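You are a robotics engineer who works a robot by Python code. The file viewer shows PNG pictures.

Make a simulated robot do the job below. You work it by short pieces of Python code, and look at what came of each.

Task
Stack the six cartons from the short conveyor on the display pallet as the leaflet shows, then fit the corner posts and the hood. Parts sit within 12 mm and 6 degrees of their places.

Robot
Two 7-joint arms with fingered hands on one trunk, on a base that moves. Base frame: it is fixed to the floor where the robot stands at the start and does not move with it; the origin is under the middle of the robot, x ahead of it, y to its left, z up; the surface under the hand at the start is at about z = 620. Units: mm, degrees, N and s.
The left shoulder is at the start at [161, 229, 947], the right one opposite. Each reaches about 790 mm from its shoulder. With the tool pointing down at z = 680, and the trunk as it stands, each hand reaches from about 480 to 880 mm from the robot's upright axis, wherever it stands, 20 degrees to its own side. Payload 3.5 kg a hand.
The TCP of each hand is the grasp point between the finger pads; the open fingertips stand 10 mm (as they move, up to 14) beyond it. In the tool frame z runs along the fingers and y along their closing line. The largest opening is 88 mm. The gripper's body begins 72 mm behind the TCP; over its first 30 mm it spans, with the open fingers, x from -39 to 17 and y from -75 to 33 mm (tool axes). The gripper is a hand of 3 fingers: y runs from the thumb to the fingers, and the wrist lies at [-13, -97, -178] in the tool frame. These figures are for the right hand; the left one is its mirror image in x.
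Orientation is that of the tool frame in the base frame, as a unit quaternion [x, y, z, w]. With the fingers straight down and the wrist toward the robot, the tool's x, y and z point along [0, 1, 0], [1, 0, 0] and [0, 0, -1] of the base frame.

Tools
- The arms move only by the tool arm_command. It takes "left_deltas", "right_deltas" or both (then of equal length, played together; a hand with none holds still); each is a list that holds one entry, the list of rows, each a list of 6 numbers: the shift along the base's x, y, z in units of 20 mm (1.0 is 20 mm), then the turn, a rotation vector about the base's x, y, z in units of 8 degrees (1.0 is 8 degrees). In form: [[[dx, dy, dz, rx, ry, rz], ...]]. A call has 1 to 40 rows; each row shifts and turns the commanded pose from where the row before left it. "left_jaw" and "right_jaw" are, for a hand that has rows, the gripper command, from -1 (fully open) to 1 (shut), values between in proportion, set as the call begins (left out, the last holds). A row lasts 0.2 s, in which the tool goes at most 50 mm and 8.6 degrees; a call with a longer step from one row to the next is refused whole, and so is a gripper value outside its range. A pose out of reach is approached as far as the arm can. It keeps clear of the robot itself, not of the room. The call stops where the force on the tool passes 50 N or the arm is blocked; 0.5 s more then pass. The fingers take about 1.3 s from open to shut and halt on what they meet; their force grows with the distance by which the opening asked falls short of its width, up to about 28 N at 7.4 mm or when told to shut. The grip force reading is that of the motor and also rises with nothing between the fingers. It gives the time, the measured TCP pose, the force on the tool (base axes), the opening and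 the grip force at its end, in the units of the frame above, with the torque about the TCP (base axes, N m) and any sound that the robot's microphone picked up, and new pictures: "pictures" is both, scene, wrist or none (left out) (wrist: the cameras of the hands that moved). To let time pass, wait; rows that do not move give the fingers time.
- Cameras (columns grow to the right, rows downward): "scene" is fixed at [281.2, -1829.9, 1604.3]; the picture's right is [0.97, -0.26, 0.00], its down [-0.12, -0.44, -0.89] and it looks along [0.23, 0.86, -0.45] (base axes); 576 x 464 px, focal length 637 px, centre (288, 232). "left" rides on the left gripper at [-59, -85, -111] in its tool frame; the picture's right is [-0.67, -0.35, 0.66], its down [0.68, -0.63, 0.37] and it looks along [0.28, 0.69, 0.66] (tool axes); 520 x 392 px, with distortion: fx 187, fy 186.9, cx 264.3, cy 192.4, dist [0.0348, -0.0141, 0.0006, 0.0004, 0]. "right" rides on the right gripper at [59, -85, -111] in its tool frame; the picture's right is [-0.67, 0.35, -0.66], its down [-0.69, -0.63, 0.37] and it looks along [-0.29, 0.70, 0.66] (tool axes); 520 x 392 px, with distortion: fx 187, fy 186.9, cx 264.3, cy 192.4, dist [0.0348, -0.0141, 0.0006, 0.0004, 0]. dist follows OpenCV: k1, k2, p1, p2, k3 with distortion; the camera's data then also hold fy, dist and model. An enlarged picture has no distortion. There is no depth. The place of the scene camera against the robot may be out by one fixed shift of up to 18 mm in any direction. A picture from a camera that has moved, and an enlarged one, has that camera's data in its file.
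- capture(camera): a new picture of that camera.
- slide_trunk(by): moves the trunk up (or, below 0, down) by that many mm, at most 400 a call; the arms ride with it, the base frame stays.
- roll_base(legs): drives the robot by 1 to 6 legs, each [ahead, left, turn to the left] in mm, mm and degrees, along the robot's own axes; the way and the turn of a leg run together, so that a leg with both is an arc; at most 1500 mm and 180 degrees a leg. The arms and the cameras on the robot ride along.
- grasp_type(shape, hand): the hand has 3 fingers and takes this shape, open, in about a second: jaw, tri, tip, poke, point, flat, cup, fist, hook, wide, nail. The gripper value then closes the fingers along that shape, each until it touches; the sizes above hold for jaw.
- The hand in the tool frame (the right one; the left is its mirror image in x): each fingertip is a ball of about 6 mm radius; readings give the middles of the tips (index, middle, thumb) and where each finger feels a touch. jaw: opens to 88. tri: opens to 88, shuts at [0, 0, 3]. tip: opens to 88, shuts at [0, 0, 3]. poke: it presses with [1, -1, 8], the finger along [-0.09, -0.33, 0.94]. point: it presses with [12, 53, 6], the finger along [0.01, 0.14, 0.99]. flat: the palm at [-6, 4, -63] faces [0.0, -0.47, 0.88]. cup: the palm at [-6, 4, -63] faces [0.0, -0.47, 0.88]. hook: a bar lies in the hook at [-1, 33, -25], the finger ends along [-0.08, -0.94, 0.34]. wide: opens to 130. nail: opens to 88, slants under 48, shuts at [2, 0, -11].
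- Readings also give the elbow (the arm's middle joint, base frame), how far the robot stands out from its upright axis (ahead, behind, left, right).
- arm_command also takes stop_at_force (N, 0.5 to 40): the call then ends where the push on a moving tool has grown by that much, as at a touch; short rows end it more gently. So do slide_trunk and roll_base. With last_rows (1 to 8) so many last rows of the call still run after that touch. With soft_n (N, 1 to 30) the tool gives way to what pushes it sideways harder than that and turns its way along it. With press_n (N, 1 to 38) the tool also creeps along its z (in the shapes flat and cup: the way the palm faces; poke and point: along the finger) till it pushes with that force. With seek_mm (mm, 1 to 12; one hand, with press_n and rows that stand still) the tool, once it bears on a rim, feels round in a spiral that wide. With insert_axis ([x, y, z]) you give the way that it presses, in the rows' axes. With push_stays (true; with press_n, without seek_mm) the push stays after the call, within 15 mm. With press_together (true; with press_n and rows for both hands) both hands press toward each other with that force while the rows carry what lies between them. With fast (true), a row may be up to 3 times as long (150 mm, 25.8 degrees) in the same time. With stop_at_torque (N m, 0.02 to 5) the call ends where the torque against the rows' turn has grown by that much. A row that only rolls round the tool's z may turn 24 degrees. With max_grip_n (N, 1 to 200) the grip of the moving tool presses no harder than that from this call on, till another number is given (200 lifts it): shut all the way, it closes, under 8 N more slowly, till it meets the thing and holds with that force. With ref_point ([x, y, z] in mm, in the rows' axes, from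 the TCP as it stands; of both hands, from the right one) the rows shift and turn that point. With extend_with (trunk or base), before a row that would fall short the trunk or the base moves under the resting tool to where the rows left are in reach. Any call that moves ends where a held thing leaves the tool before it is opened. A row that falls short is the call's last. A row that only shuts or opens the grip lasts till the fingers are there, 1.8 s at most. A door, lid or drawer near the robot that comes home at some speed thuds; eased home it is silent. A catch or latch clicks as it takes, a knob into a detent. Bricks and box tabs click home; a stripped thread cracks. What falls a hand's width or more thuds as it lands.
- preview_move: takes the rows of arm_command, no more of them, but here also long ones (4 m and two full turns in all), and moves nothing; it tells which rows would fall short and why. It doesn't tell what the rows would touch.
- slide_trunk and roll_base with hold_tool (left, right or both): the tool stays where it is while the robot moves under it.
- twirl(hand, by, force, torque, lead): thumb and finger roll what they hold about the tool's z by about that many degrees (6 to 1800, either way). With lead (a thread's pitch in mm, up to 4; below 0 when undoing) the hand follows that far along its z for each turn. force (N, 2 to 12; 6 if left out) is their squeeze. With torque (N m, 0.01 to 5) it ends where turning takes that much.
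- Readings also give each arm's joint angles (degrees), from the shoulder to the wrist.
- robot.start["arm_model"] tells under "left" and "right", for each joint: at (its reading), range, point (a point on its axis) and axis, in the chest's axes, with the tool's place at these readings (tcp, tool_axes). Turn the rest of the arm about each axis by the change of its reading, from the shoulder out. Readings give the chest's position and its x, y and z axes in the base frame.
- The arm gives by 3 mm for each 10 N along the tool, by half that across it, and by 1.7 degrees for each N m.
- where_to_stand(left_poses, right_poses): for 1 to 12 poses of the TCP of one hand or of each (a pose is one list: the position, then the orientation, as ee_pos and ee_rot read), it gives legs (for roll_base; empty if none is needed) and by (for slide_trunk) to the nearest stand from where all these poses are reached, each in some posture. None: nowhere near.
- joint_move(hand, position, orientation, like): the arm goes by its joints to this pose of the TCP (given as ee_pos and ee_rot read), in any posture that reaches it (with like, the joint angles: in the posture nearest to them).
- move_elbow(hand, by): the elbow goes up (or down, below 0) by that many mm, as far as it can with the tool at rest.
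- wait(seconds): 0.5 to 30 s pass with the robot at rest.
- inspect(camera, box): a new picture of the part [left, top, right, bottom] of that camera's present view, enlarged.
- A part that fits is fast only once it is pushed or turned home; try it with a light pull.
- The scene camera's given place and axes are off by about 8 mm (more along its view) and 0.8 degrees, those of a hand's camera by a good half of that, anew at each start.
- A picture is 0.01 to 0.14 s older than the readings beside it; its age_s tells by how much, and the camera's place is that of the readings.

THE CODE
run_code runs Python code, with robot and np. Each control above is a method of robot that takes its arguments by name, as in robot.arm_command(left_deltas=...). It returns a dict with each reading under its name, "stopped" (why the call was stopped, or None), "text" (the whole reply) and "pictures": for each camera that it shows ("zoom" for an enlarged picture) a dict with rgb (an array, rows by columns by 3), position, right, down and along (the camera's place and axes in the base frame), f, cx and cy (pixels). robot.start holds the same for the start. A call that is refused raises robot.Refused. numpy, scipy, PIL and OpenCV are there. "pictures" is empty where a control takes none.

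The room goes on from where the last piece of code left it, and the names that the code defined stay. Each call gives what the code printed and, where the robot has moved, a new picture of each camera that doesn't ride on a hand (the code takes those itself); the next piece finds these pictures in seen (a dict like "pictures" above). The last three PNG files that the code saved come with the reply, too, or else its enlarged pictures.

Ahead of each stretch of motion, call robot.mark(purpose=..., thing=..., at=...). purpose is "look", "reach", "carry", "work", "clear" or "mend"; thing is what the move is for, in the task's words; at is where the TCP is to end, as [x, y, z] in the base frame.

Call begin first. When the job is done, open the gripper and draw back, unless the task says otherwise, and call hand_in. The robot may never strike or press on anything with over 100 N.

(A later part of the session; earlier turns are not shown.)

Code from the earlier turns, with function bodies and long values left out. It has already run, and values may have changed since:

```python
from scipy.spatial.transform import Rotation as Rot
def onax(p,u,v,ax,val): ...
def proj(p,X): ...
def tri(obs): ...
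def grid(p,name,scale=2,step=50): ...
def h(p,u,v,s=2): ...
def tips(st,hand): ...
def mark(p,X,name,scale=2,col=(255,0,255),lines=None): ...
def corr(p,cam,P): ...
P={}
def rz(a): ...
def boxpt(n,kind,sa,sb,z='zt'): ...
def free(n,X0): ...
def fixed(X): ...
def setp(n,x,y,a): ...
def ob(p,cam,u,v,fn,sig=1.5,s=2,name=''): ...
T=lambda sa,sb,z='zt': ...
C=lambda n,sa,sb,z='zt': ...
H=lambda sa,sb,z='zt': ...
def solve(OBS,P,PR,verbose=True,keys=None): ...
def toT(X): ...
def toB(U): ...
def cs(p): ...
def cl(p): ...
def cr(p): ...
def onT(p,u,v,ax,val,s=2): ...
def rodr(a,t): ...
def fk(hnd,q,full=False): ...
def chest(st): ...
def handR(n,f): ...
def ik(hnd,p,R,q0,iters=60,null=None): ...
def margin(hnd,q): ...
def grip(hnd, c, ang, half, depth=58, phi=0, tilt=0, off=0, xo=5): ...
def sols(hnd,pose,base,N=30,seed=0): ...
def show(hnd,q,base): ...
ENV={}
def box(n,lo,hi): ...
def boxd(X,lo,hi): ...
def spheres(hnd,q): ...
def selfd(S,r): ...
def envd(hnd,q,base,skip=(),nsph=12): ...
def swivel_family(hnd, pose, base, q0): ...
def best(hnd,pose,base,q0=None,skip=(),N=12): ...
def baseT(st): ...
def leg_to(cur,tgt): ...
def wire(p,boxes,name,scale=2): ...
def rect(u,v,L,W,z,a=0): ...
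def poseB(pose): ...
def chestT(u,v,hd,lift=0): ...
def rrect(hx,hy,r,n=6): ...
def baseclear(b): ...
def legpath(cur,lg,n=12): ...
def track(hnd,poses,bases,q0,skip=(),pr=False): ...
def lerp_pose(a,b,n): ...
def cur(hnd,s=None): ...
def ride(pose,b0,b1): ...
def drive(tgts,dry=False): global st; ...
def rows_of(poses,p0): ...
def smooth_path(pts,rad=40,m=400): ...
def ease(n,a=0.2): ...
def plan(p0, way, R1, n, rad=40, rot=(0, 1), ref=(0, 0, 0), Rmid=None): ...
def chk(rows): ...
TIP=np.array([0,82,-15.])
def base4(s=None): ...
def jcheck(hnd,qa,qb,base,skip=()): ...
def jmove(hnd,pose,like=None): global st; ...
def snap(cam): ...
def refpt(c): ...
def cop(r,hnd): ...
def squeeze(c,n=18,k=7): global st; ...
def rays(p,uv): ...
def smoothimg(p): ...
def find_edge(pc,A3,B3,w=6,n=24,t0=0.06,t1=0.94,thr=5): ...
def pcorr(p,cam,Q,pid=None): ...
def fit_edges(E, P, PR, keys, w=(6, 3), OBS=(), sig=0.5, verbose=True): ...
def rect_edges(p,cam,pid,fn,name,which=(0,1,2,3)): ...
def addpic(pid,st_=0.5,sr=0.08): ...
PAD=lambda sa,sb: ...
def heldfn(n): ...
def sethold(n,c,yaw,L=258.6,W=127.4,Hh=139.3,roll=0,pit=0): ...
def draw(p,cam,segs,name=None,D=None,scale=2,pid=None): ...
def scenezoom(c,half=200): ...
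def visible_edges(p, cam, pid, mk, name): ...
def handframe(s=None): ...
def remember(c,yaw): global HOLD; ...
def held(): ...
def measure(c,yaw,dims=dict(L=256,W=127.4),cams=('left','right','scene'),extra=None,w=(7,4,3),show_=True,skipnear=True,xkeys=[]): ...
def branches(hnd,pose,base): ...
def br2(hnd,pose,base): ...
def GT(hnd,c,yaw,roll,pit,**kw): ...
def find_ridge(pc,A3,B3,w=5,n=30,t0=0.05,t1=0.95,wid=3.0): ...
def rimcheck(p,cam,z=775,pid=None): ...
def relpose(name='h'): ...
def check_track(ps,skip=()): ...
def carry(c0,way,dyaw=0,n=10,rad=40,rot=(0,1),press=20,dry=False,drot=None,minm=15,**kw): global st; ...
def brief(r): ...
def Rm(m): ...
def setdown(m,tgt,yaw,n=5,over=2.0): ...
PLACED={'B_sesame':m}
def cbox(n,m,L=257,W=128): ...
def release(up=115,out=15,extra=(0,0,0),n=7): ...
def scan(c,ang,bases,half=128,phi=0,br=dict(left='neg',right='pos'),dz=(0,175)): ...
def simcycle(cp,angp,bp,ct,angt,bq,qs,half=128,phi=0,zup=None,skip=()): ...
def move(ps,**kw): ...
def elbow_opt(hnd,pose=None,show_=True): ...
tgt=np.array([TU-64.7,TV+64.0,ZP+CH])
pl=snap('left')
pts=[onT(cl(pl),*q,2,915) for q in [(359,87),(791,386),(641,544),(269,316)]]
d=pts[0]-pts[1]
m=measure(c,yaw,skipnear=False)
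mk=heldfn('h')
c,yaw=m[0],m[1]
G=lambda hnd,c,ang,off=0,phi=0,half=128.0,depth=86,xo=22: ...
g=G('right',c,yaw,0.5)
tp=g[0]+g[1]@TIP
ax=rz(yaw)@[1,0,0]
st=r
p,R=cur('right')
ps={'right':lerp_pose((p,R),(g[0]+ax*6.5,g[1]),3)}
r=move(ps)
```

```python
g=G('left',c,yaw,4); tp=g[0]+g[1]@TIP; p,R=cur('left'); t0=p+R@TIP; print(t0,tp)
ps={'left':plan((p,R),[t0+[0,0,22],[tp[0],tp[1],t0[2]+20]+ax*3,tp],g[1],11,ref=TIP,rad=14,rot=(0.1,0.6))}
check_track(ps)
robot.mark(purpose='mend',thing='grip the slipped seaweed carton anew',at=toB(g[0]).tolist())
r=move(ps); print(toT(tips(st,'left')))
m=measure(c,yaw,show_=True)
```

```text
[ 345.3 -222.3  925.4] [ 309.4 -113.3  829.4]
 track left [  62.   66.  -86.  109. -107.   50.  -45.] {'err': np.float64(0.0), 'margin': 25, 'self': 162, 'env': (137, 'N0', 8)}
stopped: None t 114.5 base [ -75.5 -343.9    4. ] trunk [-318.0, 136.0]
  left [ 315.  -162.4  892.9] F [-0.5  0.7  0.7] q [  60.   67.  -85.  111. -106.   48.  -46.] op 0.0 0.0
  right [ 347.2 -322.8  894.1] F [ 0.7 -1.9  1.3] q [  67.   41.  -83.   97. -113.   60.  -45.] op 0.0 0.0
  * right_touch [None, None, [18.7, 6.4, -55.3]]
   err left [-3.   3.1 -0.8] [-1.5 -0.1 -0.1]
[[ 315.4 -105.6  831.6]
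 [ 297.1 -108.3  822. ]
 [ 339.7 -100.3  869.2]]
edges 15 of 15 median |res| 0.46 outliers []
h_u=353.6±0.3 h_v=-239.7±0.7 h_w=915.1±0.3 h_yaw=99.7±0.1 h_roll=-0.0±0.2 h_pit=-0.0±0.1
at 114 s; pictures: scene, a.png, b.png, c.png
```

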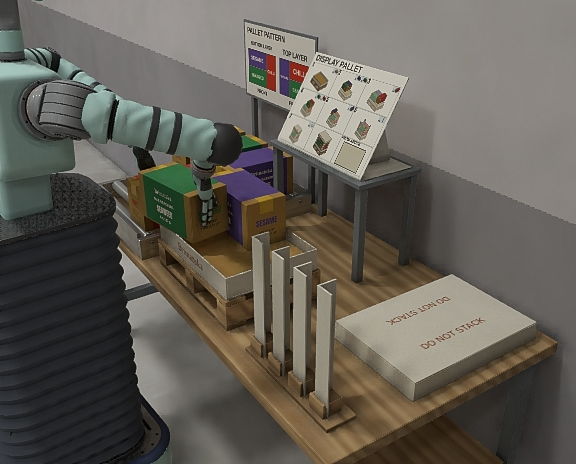

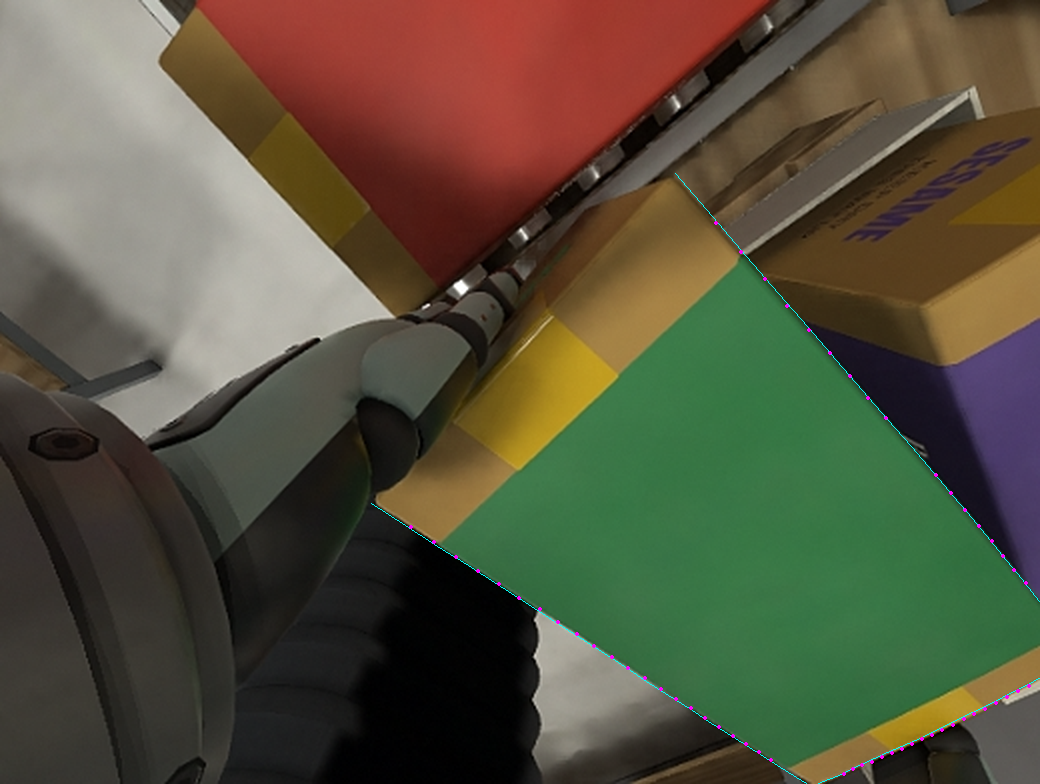

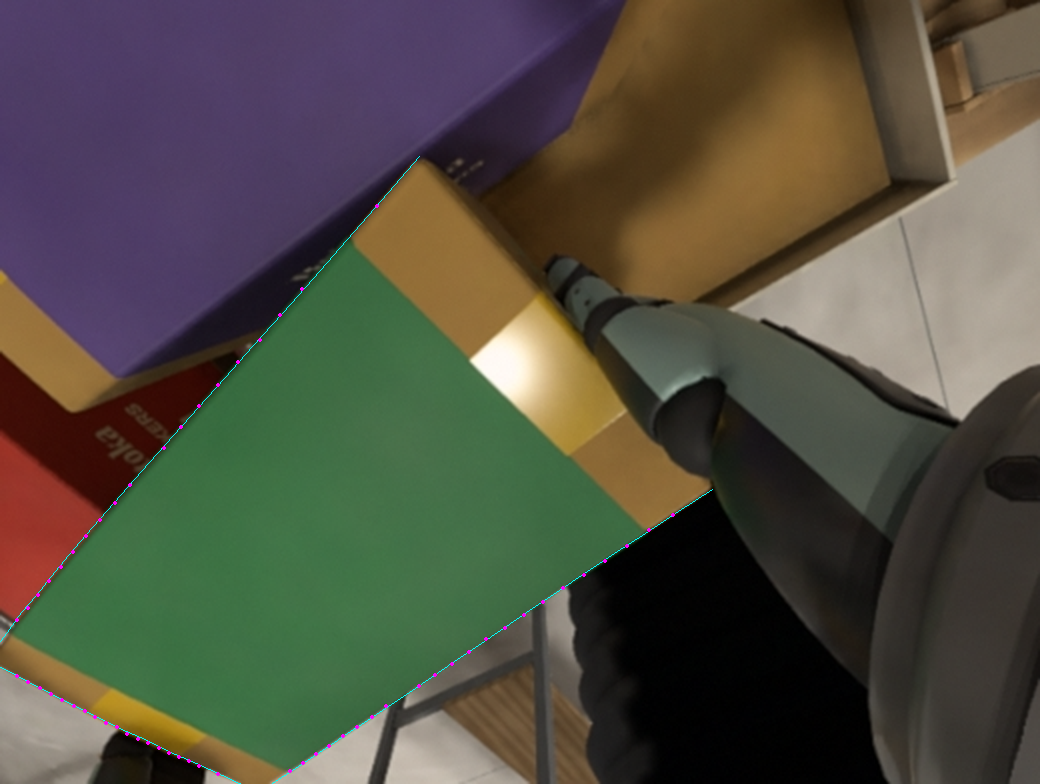

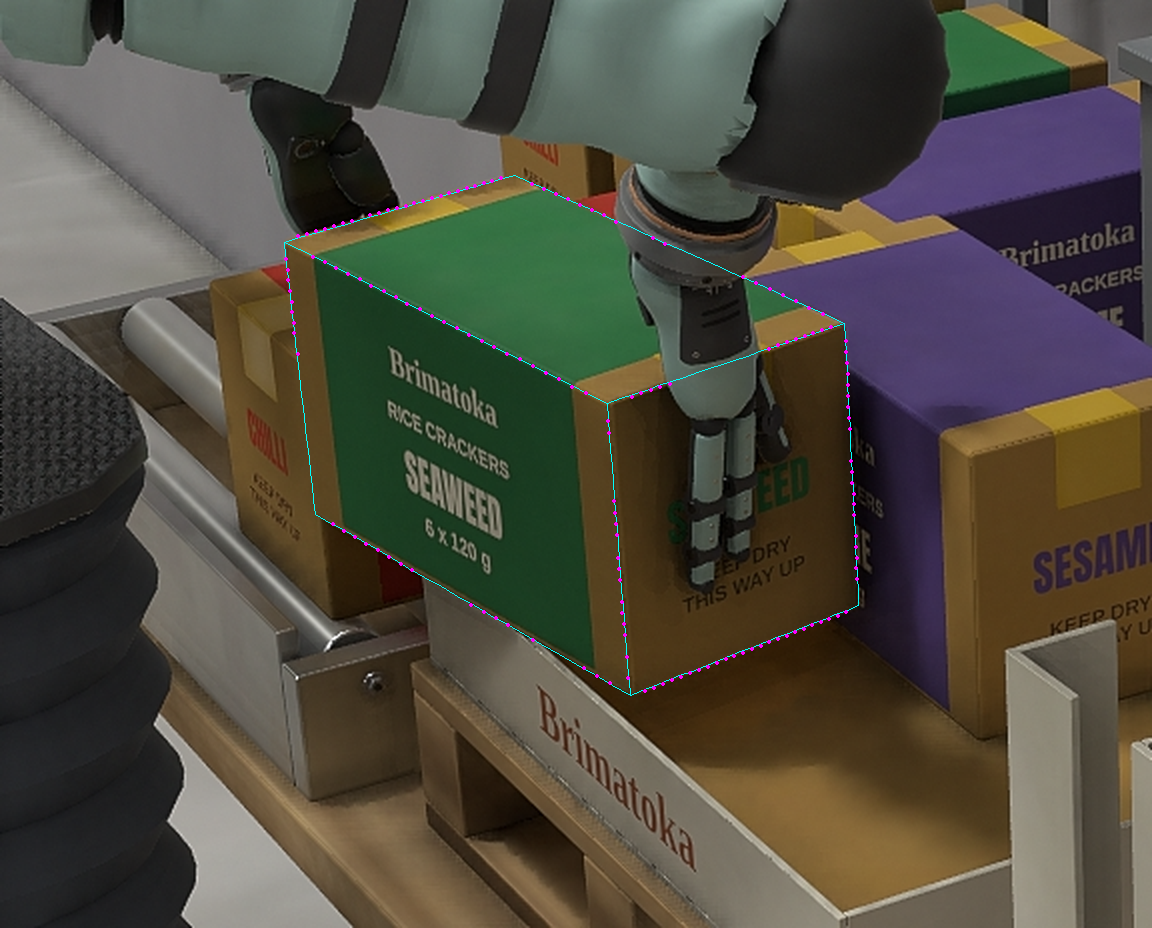

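```python
c,yaw=m[0],m[1]
r=squeeze(c-[0,0,30],28,6)
m=measure(c,yaw,show_=False); remember(m[0],m[1]); c,yaw=held()
robot.mark(purpose='carry',thing='seaweed carton',at=toB(tgt+[-22,-74,-20]).tolist())
r=carry(c,[c+[0,0,13],[tgt[0],tgt[1],c[2]+13]],90-yaw,n=20,rad=10,rot=(0.1,0.8),press=28)
for hnd in ('left','right'): print(cop(r,hnd))
c,yaw=held(); print(c,yaw)
m=measure(c,yaw,show_=False); print(tgt)
```

```text
stopped: None t 116.2 base [ -75.5 -343.9    4. ] trunk [-318.0, 136.0]
  left [ 318.  -167.8  892.3] F [-6.2 26.6 -0.2] q [  60.   66.  -85.  111. -108.   48.  -42.] op 0.0 0.1
  right [ 346.7 -315.4  894. ] F [  6.3 -26.1   1.9] q [  67.   40.  -83.   97. -114.   60.  -43.] op 0.0 0.1
  * left_mean force [-9.69, 16.48, -0.55]
  * left_touch [[-8.5, 79.2, -16.6], [8.9, 86.0, -13.2], [-19.4, 4.4, -57.0]]
  * right_mean force [10.41, -17.28, 0.86]
  * right_touch [None, [-9.0, 86.7, -13.9], [20.1, 6.1, -55.7]]
left cop [ 340. -163.  900.] [[315.7, -110.8, 830.3], [298.8, -113.9, 820.1], [339.9, -104.4, 868.3]]
right cop [ 363. -311.  907.] [[364.5, -372.1, 833.4], [346.0, -373.9, 823.9], [387.1, -368.9, 872.0]]
edges 15 of 15 median |res| 0.45 outliers []
h_u=354.4±0.5 h_v=-234.3±1.0 h_w=914.3±0.4 h_yaw=100.3±0.1 h_roll=0.1±0.2 h_pit=0.1±0.1
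hold (array([  2.9, -23. ,  21.2]), np.float64(-0.6888653487485215))
 track left [  69.   51.  -86.   99. -102.   55.  -53.] {'err': np.float64(0.0), 'margin': 34, 'self': 165, 'env': (135, 'B_sesame', 8)}
 track right [  69.   56.  -89.  107. -109.   50.  -34.] {'err': np.float64(0.0), 'margin': 37, 'self': 148, 'env': (120, 'B_sesame', 8)}
stopped: None t 120.7 base [ -75.5 -343.9    4. ] trunk [-318.0, 136.0]
  left [ 347.5 -253.   903.7] F [-1.2 26.9 -6.4] q [  67.   52.  -85.  101. -105.   56.  -50.] op 0.0 0.0
  right [ 349.8 -401.9  905.9] F [  0.3 -27.4  -2.8] q [  62.   56.  -81.  108. -116.   57.  -36.] op 0.0 0.1
  * left_touch [[-9.4, 79.3, -16.5], [8.2, 88.6, -12.8], [-20.1, 4.1, -55.6]]
  * right_touch [[10.2, 78.8, -17.3], [-9.3, 87.3, -11.5], [22.1, 16.6, -52.2]]
(array([ 365., -253.,  903.]), array([-1.2, 26.9, -6.4]))
(array([ 366., -403.,  914.]), array([  0.3, -27.4,  -2.8]))
[ 371.7 -324.2  926. ] 90.19026451015662
edges 15 of 15 median |res| 0.45 outliers []
h_u=371.2±0.5 h_v=-324.5±1.1 h_w=923.5±0.5 h_yaw=89.2±0.1 h_roll=0.4±0.2 h_pit=-0.4±0.1
[ 373.8 -322.8  886.2]
at 121 s; pictures: scene, 243_zoom.png, 248_zoom.png
```

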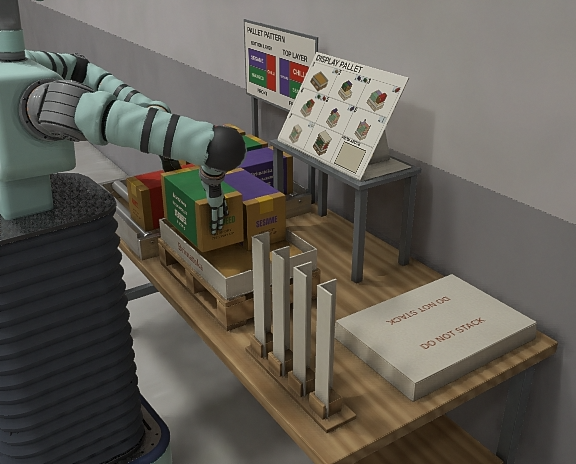

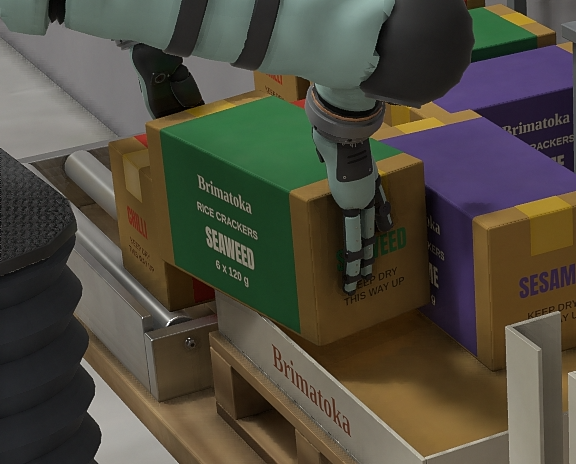

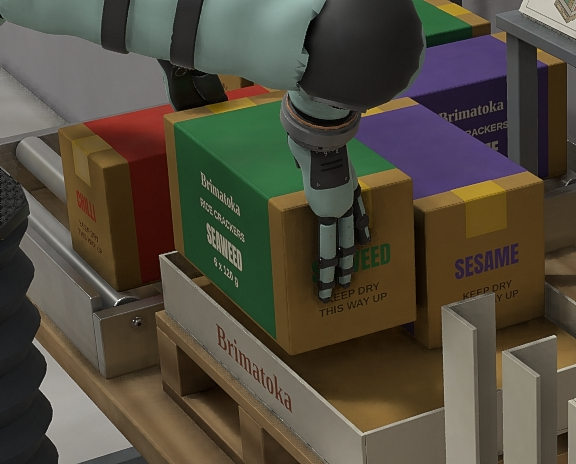

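```python
def nudge(m,tgt,yaw,h,gain=0.8,n=6,press=28,ygain=0.7):
    d=(tgt-m[0])*gain; d[2]=tgt[2]+h-m[0][2]
    rv=Rot.from_matrix(rz(yaw)@Rm(m).T).as_rotvec()*ygain
    w1=m[0]+[d[0],d[1],d[2]*0.4]
    return carry(m[0],[w1,m[0]+d],drot=Rot.from_rotvec(rv).as_matrix(),n=n,rad=3,rot=(0,0.5),press=press)
r=nudge(m,tgt,90,4,n=7)
m=measure(tgt+[0,0,4],90,show_=False); print(tgt)
```

```text
track left [  66.   48.  -87.   95. -103.   52.  -53.] {'err': np.float64(0.0), 'margin': 45, 'self': 161, 'env': (102, 'B_sesame', 9)}
 track right [  64.   53.  -87.  102. -112.   51.  -38.] {'err': np.float64(0.0), 'margin': 38, 'self': 166, 'env': (106, 'B_sesame', 9)}
stopped: None t 122.6 base [ -75.5 -343.9    4. ] trunk [-318.0, 136.0]
  left [ 348.4 -250.9  869.2] F [-0.8 27.7 -5.4] q [  64.   49.  -86.   97. -106.   52.  -51.] op 80.6 0.2
  right [ 350.5 -401.   873.5] F [  1.1 -27.8  -1.9] q [  60.   53.  -82.  104. -117.   55.  -37.] op 80.8 0.1
  * left_touch [[-10.1, 79.1, -17.6], [9.2, 87.0, -13.0], [-19.9, 4.1, -56.3]]
  * right_touch [[9.9, 78.1, -16.9], [-9.6, 87.5, -11.9], [24.2, 15.9, -51.6]]
edges 14 of 15 median |res| 0.34 outliers []
h_u=373.7±0.5 h_v=-323.6±1.0 h_w=891.2±0.5 h_yaw=89.8±0.1 h_roll=0.7±0.2 h_pit=0.0±0.1
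[ 373.8 -322.8  886.2]
at 123 s; pictures: scene, 254_zoom.png
```

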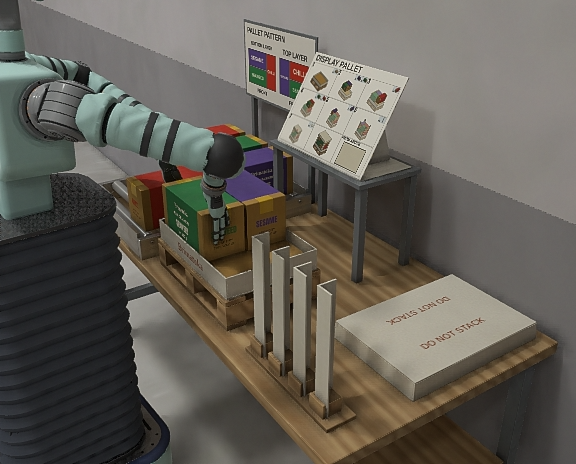

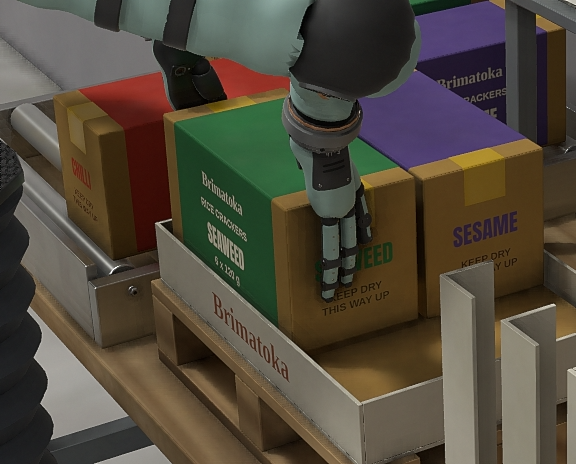

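```python
r=carry(m[0],[m[0]+[0.8,0.4,-7]],n=3,press=28)
mid,a=handframe(); ax=rz(a)@[1,0,0]
robot.mark(purpose='clear',thing='seaweed carton',at=st['right_ee_pos'])
ps={hnd:lerp_pose(cur(hnd),(cur(hnd)[0]+s*ax*20,cur(hnd)[1]),3) for hnd,s in (('left',1),('right',-1))}
r=move(ps)
for hnd in ('left','right'): print(toT(tips(st,hnd)))
m=measure(tgt,90,show_=False); PLACED['B_seaweed']=m; cbox('B_seaweed',m)
mS=measure(np.array([510,-323,886.1]),90,skipnear=False)
```

```text
track left [  64.   47.  -87.   94. -104.   52.  -54.] {'err': np.float64(0.0), 'margin': 50, 'self': 160, 'env': (94, 'B_sesame', 9)}
 track right [  62.   52.  -85.  101. -114.   52.  -38.] {'err': np.float64(0.0), 'margin': 42, 'self': 165, 'env': (101, 'B_sesame', 9)}
stopped: None t 123.7 base [ -75.5 -343.9    4. ] trunk [-318.0, 136.0]
  left [ 351.6 -250.3  862.8] F [-1.2 28.  -3.5] q [  63.   48.  -86.   96. -106.   52.  -52.] op 80.6 0.2
  right [ 351.6 -400.7  865.2] F [  0.7 -28.6   1.2] q [  60.   52.  -83.  102. -118.   55.  -37.] op 80.8 0.0
  * left_touch [[-9.9, 79.2, -16.7], [8.5, 86.8, -13.5], [-18.6, 5.8, -56.1]]
  * right_touch [[10.3, 78.1, -16.5], [-9.0, 85.4, -11.3], [24.2, 16.6, -51.6]]
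stopped: None t 124.8 base [ -75.5 -343.9    4. ] trunk [-318.0, 136.0]
  left [ 348.  -243.3  863.6] F [-0.2 -0.3  0.7] q [  63.   50.  -86.   96. -104.   52.  -55.] op 80.6 0.0
  right [ 351.1 -409.1  867.6] F [ 0.7  0.3 -0.8] q [  59.   53.  -82.  103. -116.   54.  -40.] op 80.8 0.1
  * left_touch [[-8.8, 74.7, -13.0], None, None]
   err left [ -3.5 -13.1   0.8] [-0.4 -0.4 -1.4]
   err right [-0.5 11.6  2.4] [ 0.5 -0.1  1. ]
[[ 357.2 -194.   803.9]
 [ 339.7 -192.9  794.1]
 [ 383.7 -186.6  839.7]]
[[ 359.7 -468.4  807.7]
 [ 341.6 -465.9  799.6]
 [ 382.4 -467.3  845.2]]
edges 14 of 15 median |res| 0.32 outliers []
h_u=373.0±0.5 h_v=-324.4±0.9 h_w=885.1±0.5 h_yaw=90.0±0.1 h_roll=0.0±0.2 h_pit=0.1±0.1
edges 10 of 23 median |res| 0.66 outliers []
h_u=509.1±0.4 h_v=-323.7±0.7 h_w=886.5±0.6 h_yaw=89.7±0.2 h_roll=-0.1±0.2 h_pit=-0.6±0.3
at 125 s; pictures: scene, a.png, b.png, c.png
```

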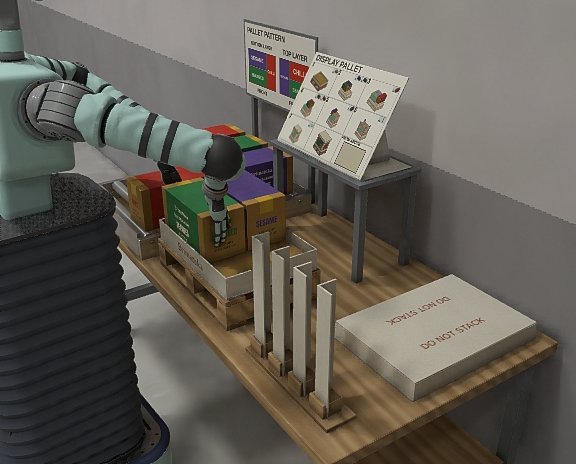

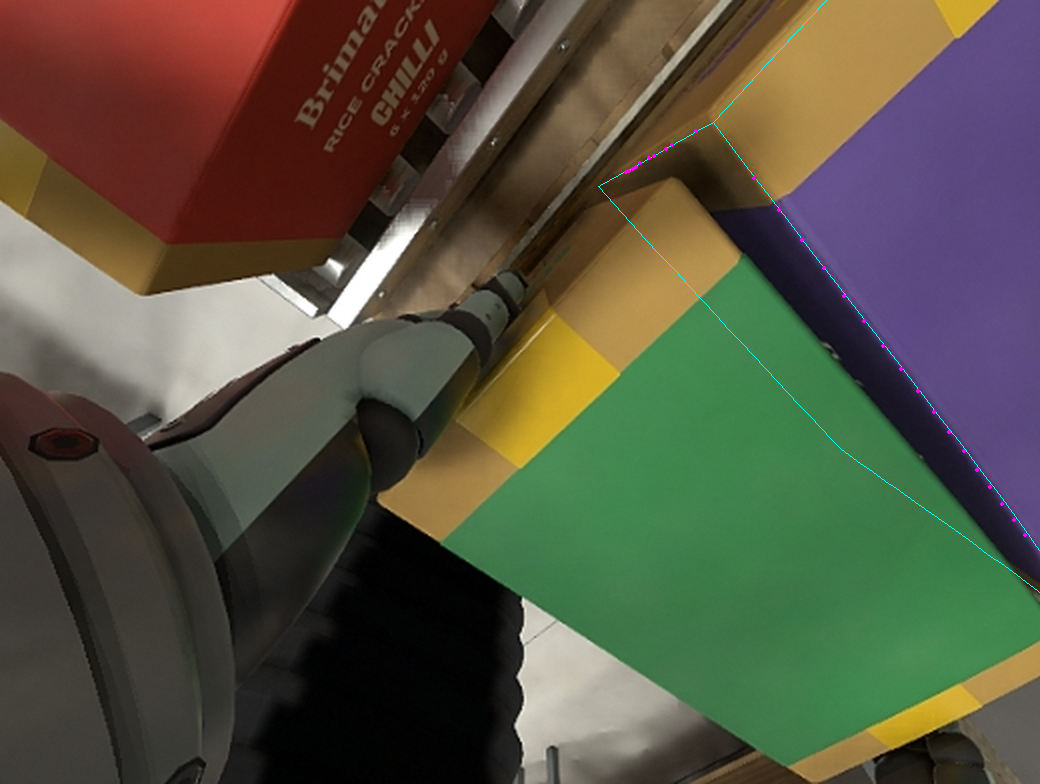

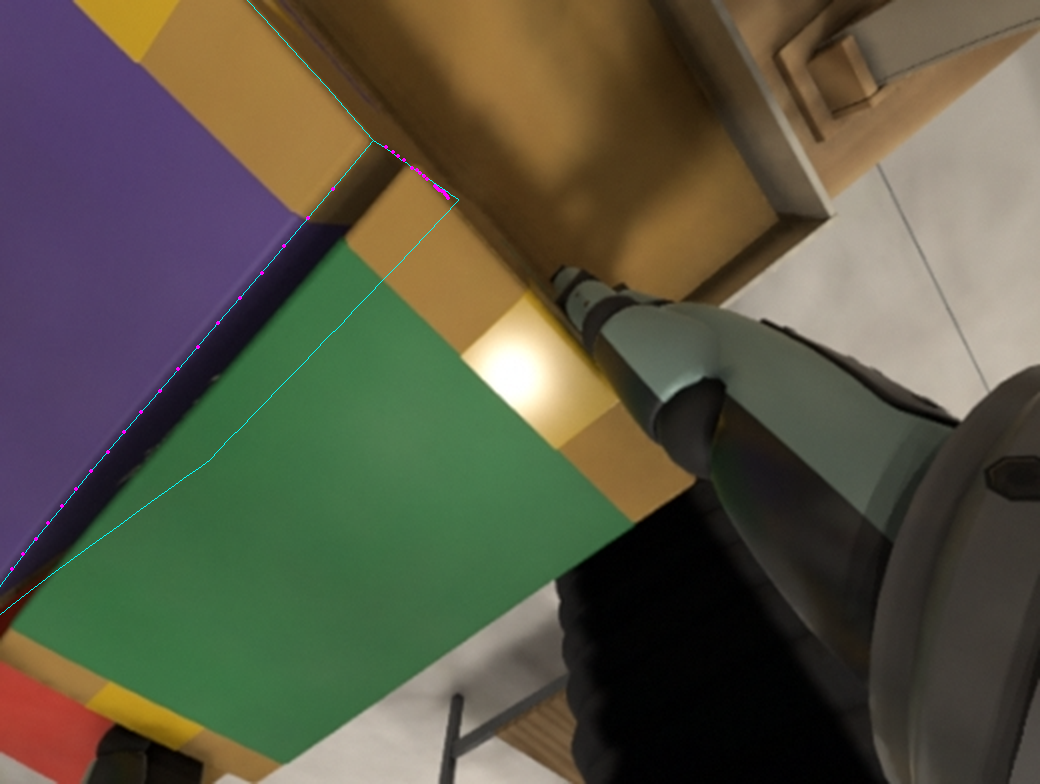

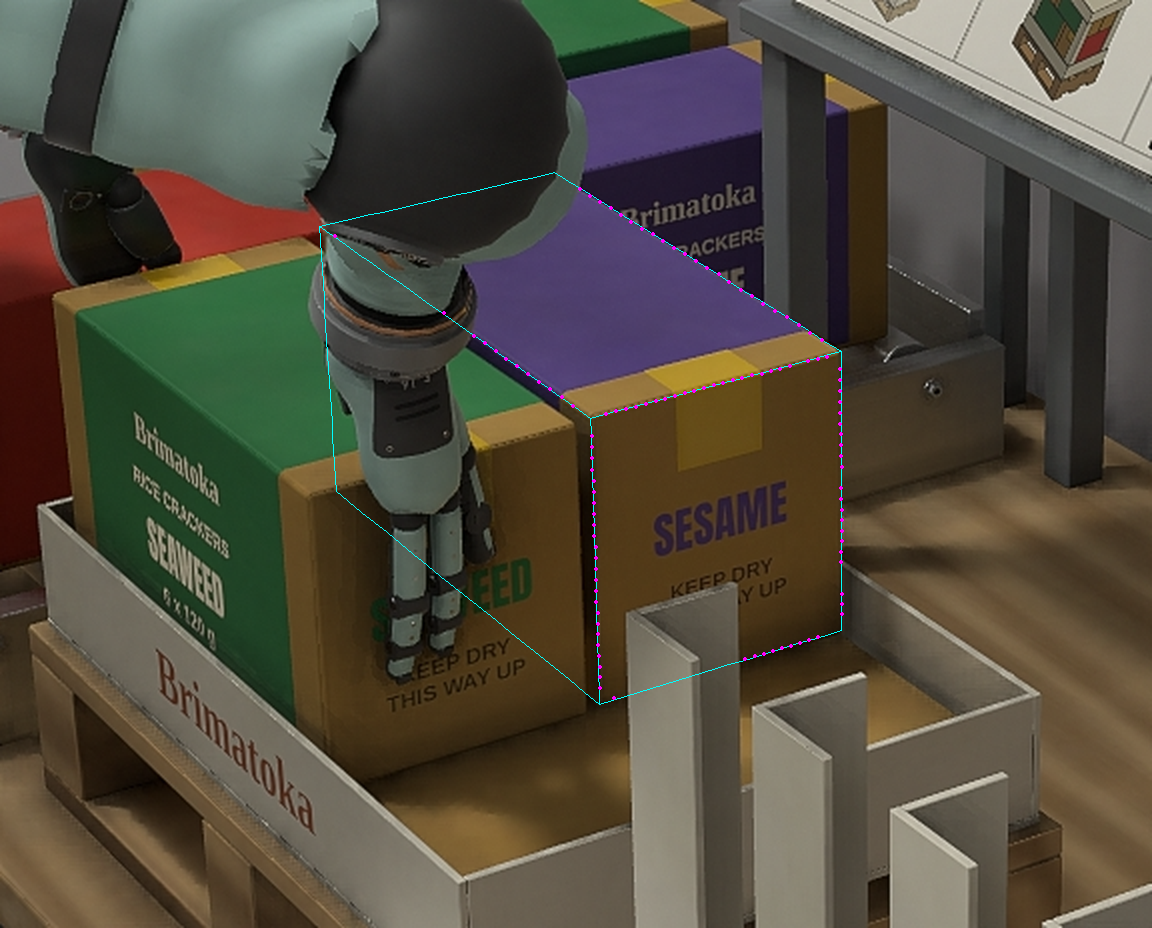

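```python
cS=np.array([509.2,-323.7,886.2]); ps={}
ENV.pop('B_sesame')
for hnd,s in (('left',1),('right',-1)):
    g=G(hnd,cS,90,7,phi=15,xo=2); tp=g[0]+g[1]@TIP; p,R=cur(hnd); t0=p+R@TIP; print(t0,tp)
    ps[hnd]=plan((p,R),[t0+[3,s*10,4],[tp[0],t0[1]+s*10,tp[2]+2],tp],g[1],10,ref=TIP,rad=6,rot=(0.1,0.9))
check_track(ps)
robot.mark(purpose='mend',thing='draw the nudged sesame carton back to its place',at=toB(ps['right'][-1][0]).tolist())
r=move(ps)
for hnd in ('left','right'): print(toT(tips(st,hnd)))
r=squeeze(cS-[0,0,30],20,6)
mS=measure(cS,90,show_=False)
```

```text
[ 348.6 -192.   798. ] [ 507.2 -182.7  800.2]
[ 350.7 -462.9  803.9] [ 507.2 -464.7  800.2]
 track left [ 67.  35. -83.  62. -95.  47. -77.] {'err': np.float64(0.0), 'margin': 50, 'self': 140, 'env': (62, 'B_seaweed', 8)}
 track right [  65.   43.  -84.   73. -102.   43.  -61.] {'err': np.float64(0.0), 'margin': 42, 'self': 152, 'env': (62, 'B_seaweed', 8)}
stopped: None t 127.8 base [ -75.5 -343.9    4. ] trunk [-318.0, 136.0]
  left [ 490.8 -235.2  863. ] F [-0.5  0.5  0. ] q [ 65.  36. -81.  65. -98.  48. -75.] op 80.6 0.0
  right [ 491.8 -414.   861.3] F [ 0.4 -0.1 -0.1] q [  61.   43.  -79.   74. -109.   46.  -60.] op 80.8 0.1
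   err left [0.3 0.5 0.6] [-0.2  0.   0.1]
   err right [ 1.2 -2.3 -1.1] [ 0.1 -0.2  0.1]
[[ 514.7 -179.4  808.1]
 [ 500.  -178.8  793. ]
 [ 529.2 -176.5  850.2]]
[[ 516.5 -472.3  805. ]
 [ 500.8 -470.7  791.1]
 [ 531.  -471.1  848.6]]
stopped: None t 129.5 base [ -75.5 -343.9    4. ] trunk [-318.0, 136.0]
  left [ 491.  -248.3  862.6] F [ 1.9 19.7  1.7] q [  66.   35.  -82.   65. -100.   47.  -72.] op 80.6 0.0
  right [ 493.2 -400.2  862.1] F [  0.8 -19.    2.9] q [  62.   41.  -79.   74. -111.   46.  -58.] op 0.0 0.0
  * left_mean force [-2.85, 11.03, 1.35]
  * left_touch [[-9.7, 77.3, -17.0], [9.3, 87.8, -12.3], [-24.4, 20.4, -50.1]]
  * right_mean force [3.58, -10.1, 1.04]
  * right_touch [None, [-9.1, 86.9, -11.9], [18.5, 7.7, -54.7]]
left cop [ 504. -250.  867.] [[515.2, -190.2, 806.9], [499.8, -189.2, 791.8], [528.7, -189.2, 849.7]]
right cop [ 506. -399.  869.] [[518.7, -458.3, 806.2], [501.6, -457.1, 792.0], [531.8, -459.3, 849.4]]
edges 12 of 15 median |res| 0.36 outliers []
h_u=509.2±0.5 h_v=-322.3±0.8 h_w=886.0±0.4 h_yaw=89.5±0.1 h_roll=-0.0±0.2 h_pit=0.1±0.1
at 129 s; pictures: scene, 272_zoom.png
```

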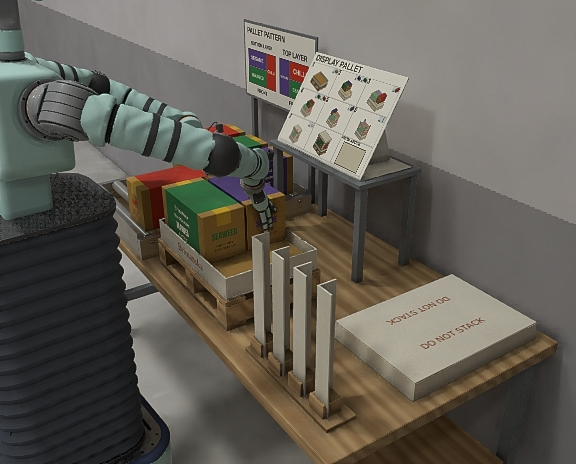

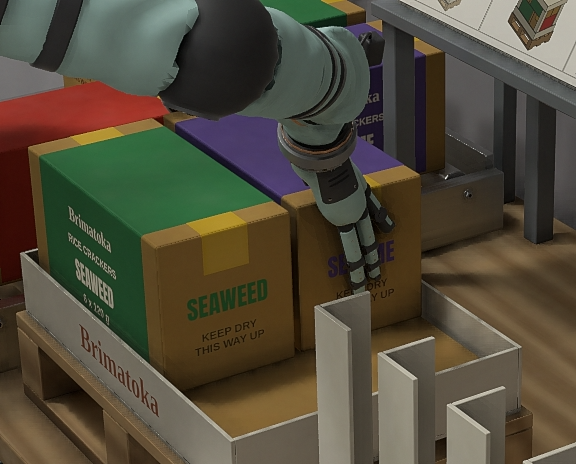

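```python
tS=np.array([502.6,-323.3,886.0])
r=carry(mS[0],[mS[0]+[0,0,4.5],tS+[0,0,4.5],tS+[0,0,-0.5]],0.3,n=7,rad=2,press=20)
mS=measure(tS,90,show_=False)
```

```text
track left [ 68.  35. -85.  64. -97.  45. -71.] {'err': np.float64(0.0), 'margin': 56, 'self': 138, 'env': (56, 'B_seaweed', 8)}
 track right [  66.   42.  -85.   74. -104.   42.  -57.] {'err': np.float64(0.0), 'margin': 56, 'self': 148, 'env': (56, 'B_seaweed', 8)}
stopped: None t 131.6 base [ -75.5 -343.9    3.9] trunk [-318.0, 136.0]
  left [ 484.8 -250.5  862.8] F [-2.  19.8 -0.5] q [  66.   36.  -82.   68. -102.   46.  -68.] op 80.6 0.1
  right [ 486.7 -401.8  862.7] F [  0.2 -20.5   4.7] q [  62.   42.  -80.   76. -112.   46.  -56.] op 80.8 0.1
  * left_touch [[-9.8, 78.0, -15.8], [8.9, 86.5, -13.2], [-26.5, 17.7, -50.1]]
  * right_touch [[9.5, 77.8, -16.8], None, [26.4, 23.1, -47.6]]
edges 13 of 15 median |res| 0.41 outliers []
h_u=503.8±0.4 h_v=-322.3±0.8 h_w=885.3±0.4 h_yaw=89.3±0.1 h_roll=0.1±0.2 h_pit=0.3±0.1
at 132 s; pictures: scene, 278_zoom.png
```

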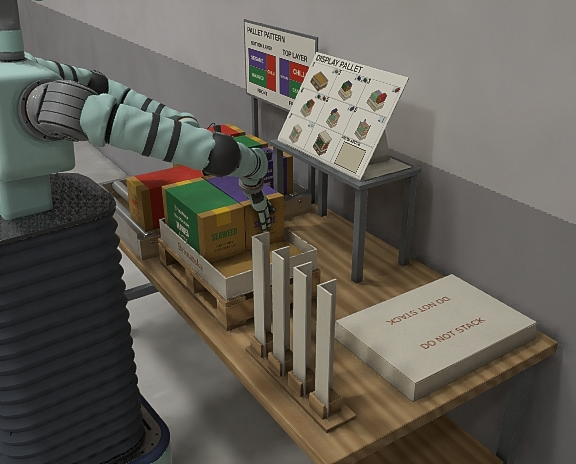

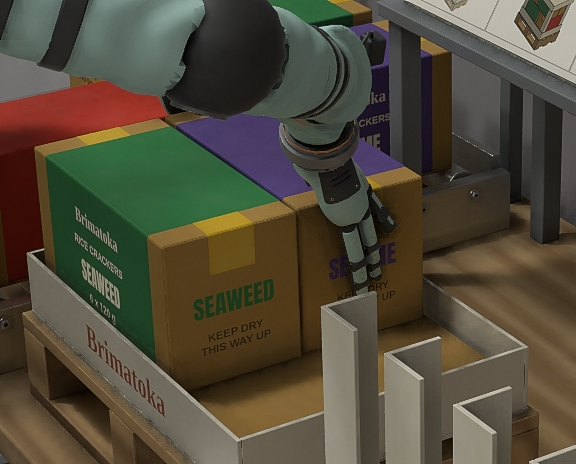

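```python
robot.mark(purpose='clear',thing='sesame carton',at=(np.array(st['right_ee_pos'])+[0,0,135]).tolist())
r=release(135,out=24,extra=(-25,0,0))
mS=measure(mS[0],mS[1],skipnear=False,show_=False); PLACED['B_sesame']=mS; cbox('B_sesame',mS)
cN0=np.array([415.2,-21.6,836.5])
robot.mark(purpose='reach',thing='chilli carton',at=toB(cN0+[-85,22,-20]).tolist())
drive([(0,205,-55)])
pre=G('right',cN0+[0,0,150],0,7)
b=branches('right',G('right',cN0,0,5),base4())['pos']; print(b)
c_,Rc=chestT(*base4()); qpre,e=ik('right',Rc.T@(pre[0]-c_),Rc.T@pre[1],b[1]); print(qpre,e)
jcheck('right',st['right_joint angles'],qpre,base4()); print(cur('left')[0]+cur('left')[1]@TIP)
```

```text
stopped: None t 133.6 base [ -75.5 -343.9    3.9] trunk [-318.0, 136.0]
  left [ 458.3 -236.8  998.2] F [-0.8  0.1  0.9] q [  77.   52.  -81.   92. -103.   56.  -59.] op 0.0 0.0
  right [ 462.5 -416.3  994.7] F [0.2 0.  0.5] q [  72.   58.  -77.   98. -111.   57.  -50.] op 80.8 0.0
   err left [ -1.2 -10.4   0.4] [-0.   0.1 -1.1]
   err right [ 0.5  9.5 -3. ] [0.4 0.  1. ]
edges 15 of 17 median |res| 0.45 outliers []
h_u=502.8±0.4 h_v=-324.2±0.6 h_w=885.1±0.4 h_yaw=89.4±0.1 h_roll=-0.2±0.2 h_pit=-0.4±0.1
legs [[-176.51490746391013, 551.6041461562208, -58.85]] clear [151.  47.]
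stopped: None t 137.5 base [ 10.1 199.7 -57.4] trunk [-318.0, 137.0]
  left [ 364.1 -212.6  996.9] F [ 0.4 -0.4 -0.3] q [  77.   52.  -81.   92. -103.   56.  -59.] op 0.0 0.1
  right [ 209.1 -300.3  995.7] F [-0.5  1.   0.3] q [  72.   58.  -77.   98. -111.   57.  -50.] op 80.8 0.1
  * cut short leg 1
(20, [91.0, -3.0, -120.0, 86.0, -142.0, 40.0, 71.0])
[ 112.     9.  -109.7  105.2 -126.7   44.2   66.8] 0.04875903551360427
[ 165. -339.  933.] 171 (203, 'B_seaweed', 11)
[ 198. -303.  935.] 164 (180, 'B_seaweed', 11)
[ 227. -265.  937.] 157 (163, 'B_seaweed', 11)
[ 251. -226.  938.] 149 (150, 'B_seaweed', 11)
[ 269. -187.  939.] 140 (143, 'B_seaweed', 11)
[ 282. -148.  938.] 131 (143, 'B_seaweed', 11)
[ 289. -111.  934.] 122 (153, 'B_seaweed', 11)
[292. -77. 929.] 112 (167, 'N0', 11)
[290. -46. 921.] 101 (160, 'N0', 11)
[284. -20. 912.] 91 (151, 'N0', 11)
[274.   0. 901.] 80 (141, 'N0', 11)
[ 418.2 -201.2  934.5]
at 138 s; pictures: scene, 284_zoom.png
```

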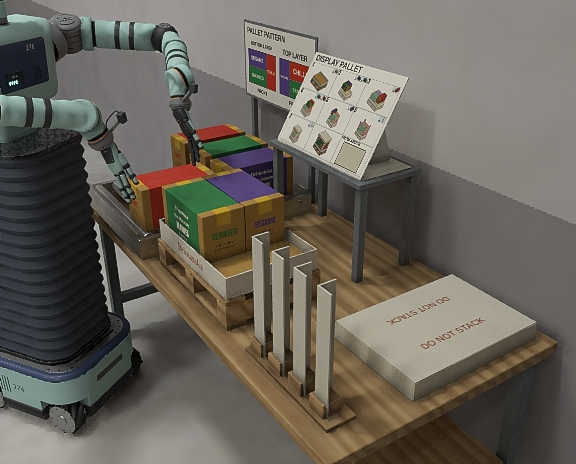

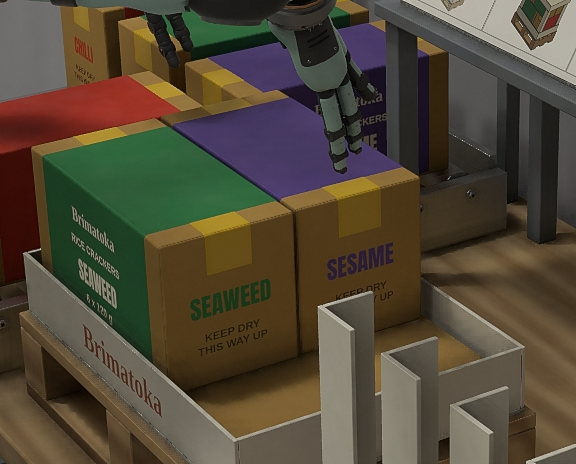

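```python
r=jmove('right',pre,like=qpre)
ps={}
for hnd in ('left','right'):
    g=G(hnd,cN0+[0,0,108],0,4); tp=g[0]+g[1]@TIP
    ps[hnd]=plan(cur(hnd),[tp+[0,0,50],tp] if hnd=='left' else [tp],g[1],11,ref=TIP,rot=(0,0.85))
check_track(ps)
r=move(ps)
for hnd in ('left','right'): print(toT(tips(st,hnd)))
m=measure(cN0,0,dims=dict(L=257,W=127.4),skipnear=False,w=(4,3),show_=False)
```

```text
stopped: None t 140.5 base [ 10.1 199.7 -57.4] trunk [-318.0, 137.0]
  left [ 364.6 -212.4  996.7] F [-0.   0.2 -0.5] q [  77.   53.  -81.   92. -103.   57.  -59.] op 0.0 0.1
  right [327.7   0.6 964.6] F [ 0.9 -0.1  0.2] q [ 110.   10. -107.  107. -130.   49.   66.] op 80.8 0.1
 track left [  65.   69.  -84.   78.  -86.   83. -135.] {'err': np.float64(0.0), 'margin': 37, 'self': 166, 'env': (166, 'F0', 8)}
 track right [ 100.    8. -108.  101. -135.   51.   61.] {'err': np.float64(0.0), 'margin': 29, 'self': 85, 'env': (170, 'N0', 8)}
stopped: None t 143.0 base [ 10.1 199.7 -57.4] trunk [-320.0, 135.0]
  left [499.3  -1.6 923.4] F [ 0.8 -0.7  0.6] q [  66.   69.  -86.   80.  -84.   81. -133.] op 0.0 0.0
  right [329.8  -0.1 922.3] F [ 0.1 -0.4 -0.5] q [ 104.    7. -111.  102. -135.   47.   67.] op 80.8 0.1
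   err left [-0.9 -2.   0.6] [-0.1  0.2  0.3]
   err right [-0.4 -0.5 -0.5] [ 0.2  0.2 -0.1]
[[557.1 -11.2 863.1]
 [556.1   7.7 853. ]
 [557.4 -35.4 900.1]]
[[271.2  -9.1 861.8]
 [271.6   9.  852.8]
 [271.9 -34.  899.8]]
edges 16 of 17 median |res| 0.51 outliers []
h_u=414.5±0.4 h_v=-21.4±0.5 h_w=836.4±0.3 h_yaw=-0.1±0.1 h_roll=-0.0±0.2 h_pit=-0.3±0.1
at 143 s; pictures: scene, 292_zoom.png
```

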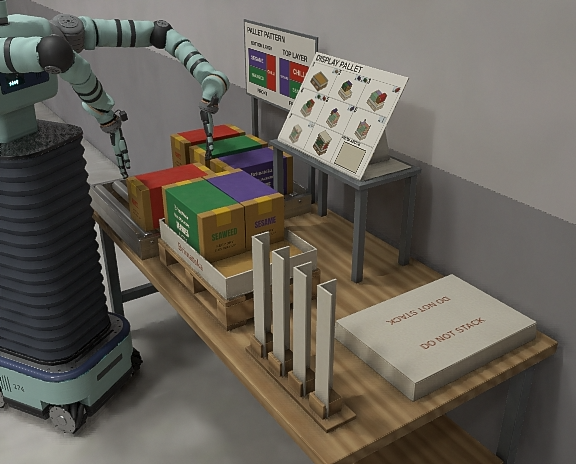

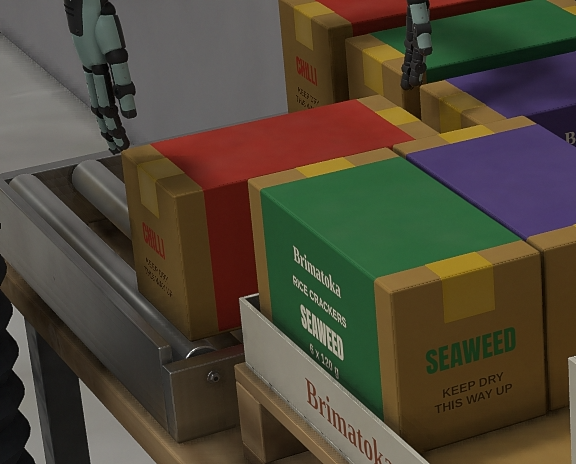

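```python
c=np.array([414.8,-21.5,836.5])
ps={hnd:plan(cur(hnd),[G(hnd,c,0,2.5)[0]],G(hnd,c,0,2.5)[1],6) for hnd in ('left','right')}
check_track(ps,skip=('N0','F0'))
robot.mark(purpose='reach',thing='chilli carton',at=toB(ps['right'][-1][0]).tolist())
r=move(ps); assert r['stopped'] is None and max(np.linalg.norm(r[h_+'_ft_force']) for h_ in ('left','right'))<6
robot.mark(purpose='work',thing='squeeze the chilli carton between both hands',at=st['right_ee_pos'])
r=squeeze(c-[0,0,30],28,7)
ENV.pop('N0')
robot.mark(purpose='carry',thing='chilli carton',at=(np.array(st['right_ee_pos'])+[0,0,215]).tolist())
r=carry(c,[c+[0,0,216]],n=15,minm=12,press=28)
m=measure(c+[0,0,213],0,show_=False); remember(m[0],m[1]); elbow_opt('right'); elbow_opt('left')
for hnd in ('left','right'): print(cop(r,hnd))
```

```text
track left [  55.   56.  -83.   60.  -86.   77. -141.] {'err': np.float64(0.0), 'margin': 31, 'self': 172, 'env': (77, 'F1', 8)}
 track right [  83.    0. -114.   85. -145.   47.   59.] {'err': np.float64(0.0), 'margin': 19, 'self': 83, 'env': (133, 'B_seaweed', 9)}
stopped: None t 144.6 base [ 10.1 199.7 -57.4] trunk [-320.0, 135.0]
  left [499.9   1.5 813.5] F [-0.1 -0.8 -0.9] q [  56.   56.  -87.   62.  -83.   74. -140.] op 0.0 0.1
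  right [330.    1.3 815.5] F [-0.3 -0.9  0.8] q [  87.   -2. -118.   86. -146.   44.   68.] op 80.8 0.1
   err left [ 1.5  1.  -1.3] [ 0.  -0.3 -0.1]
   err right [-1.3  0.8  0.7] [-0.1 -0.2  0. ]
stopped: None t 146.5 base [ 10.1 199.7 -57.4] trunk [-320.0, 135.0]
  left [491.8   3.7 816.8] F [26.9 -1.9  0.1] q [  56.   58.  -86.   66.  -83.   72. -137.] op 0.0 0.1
  right [341.4   1.6 816.2] F [-28.5  -0.3   1.7] q [  87.   -3. -118.   83. -143.   43.   67.] op 0.0 0.0
  * left_mean force [18.22, 5.71, -0.16]
  * left_touch [None, [10.3, 87.3, -12.7], [-19.4, 6.7, -54.9]]
  * right_mean force [-17.88, -7.91, 2.08]
  * right_touch [[10.5, 79.4, -16.0], [-8.8, 86.6, -12.6], [19.3, 7.1, -55.7]]
left cop [491. -12. 833.] [[550.1, -5.1, 756.8], [549.0, 14.9, 747.0], [549.5, -28.6, 794.1]]
right cop [342. -16. 826.] [[283.2, -6.6, 755.2], [284.0, 12.5, 745.5], [282.2, -30.3, 793.3]]
 track left [  73.   78.  -80.   89.  -88.   95. -131.] {'err': np.float64(0.0), 'margin': 35, 'self': 176, 'env': (66, 'F0', 8)}
 track right [ 113.   14.  -99.  106. -119.   54.   53.] {'err': np.float64(0.0), 'margin': 21, 'self': 81, 'env': (136, 'B_seaweed', 9)}
stopped: None t 150.2 base [ 10.1 199.7 -57.4] trunk [-320.0, 135.0]
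  left [ 491.9    2.  1029. ] F [28.9  0.2 -3.3] q [  75.   79.  -83.   91.  -86.   91. -128.] op 0.0 0.0
  right [ 342.1    1.5 1029. ] F [-28.6   0.2  -5.3] q [ 112.   14.  -99.  107. -120.   54.   55.] op 0.0 0.0
  * left_touch [[-10.1, 79.6, -17.3], [9.3, 86.6, -12.5], [-24.4, 17.7, -50.4]]
  * right_touch [[9.4, 77.9, -16.5], [-9.2, 87.9, -11.9], [24.1, 19.5, -49.9]]
edges 15 of 15 median |res| 0.49 outliers []
h_u=417.6±0.5 h_v=-20.0±0.6 h_w=1046.3±0.3 h_yaw=-0.0±0.2 h_roll=0.9±0.2 h_pit=-0.3±0.1
hold (array([  0.6, -21.7,  17.3]), np.float64(-0.23656614798195338))
right now m37 best m38 [ 105.   15.  -93.  105. -125.   63.   47.] dz -37
left now m44 best m42 [  71.   78.  -78.   88.  -89.   95. -130.] dz -20
(array([ 493.,  -21., 1042.]), array([28.9,  0.2, -3.3]))
(array([ 340.,  -20., 1037.]), array([-28.6,   0.2,  -5.3]))
at 150 s; pictures: scene, 301_zoom.png
```

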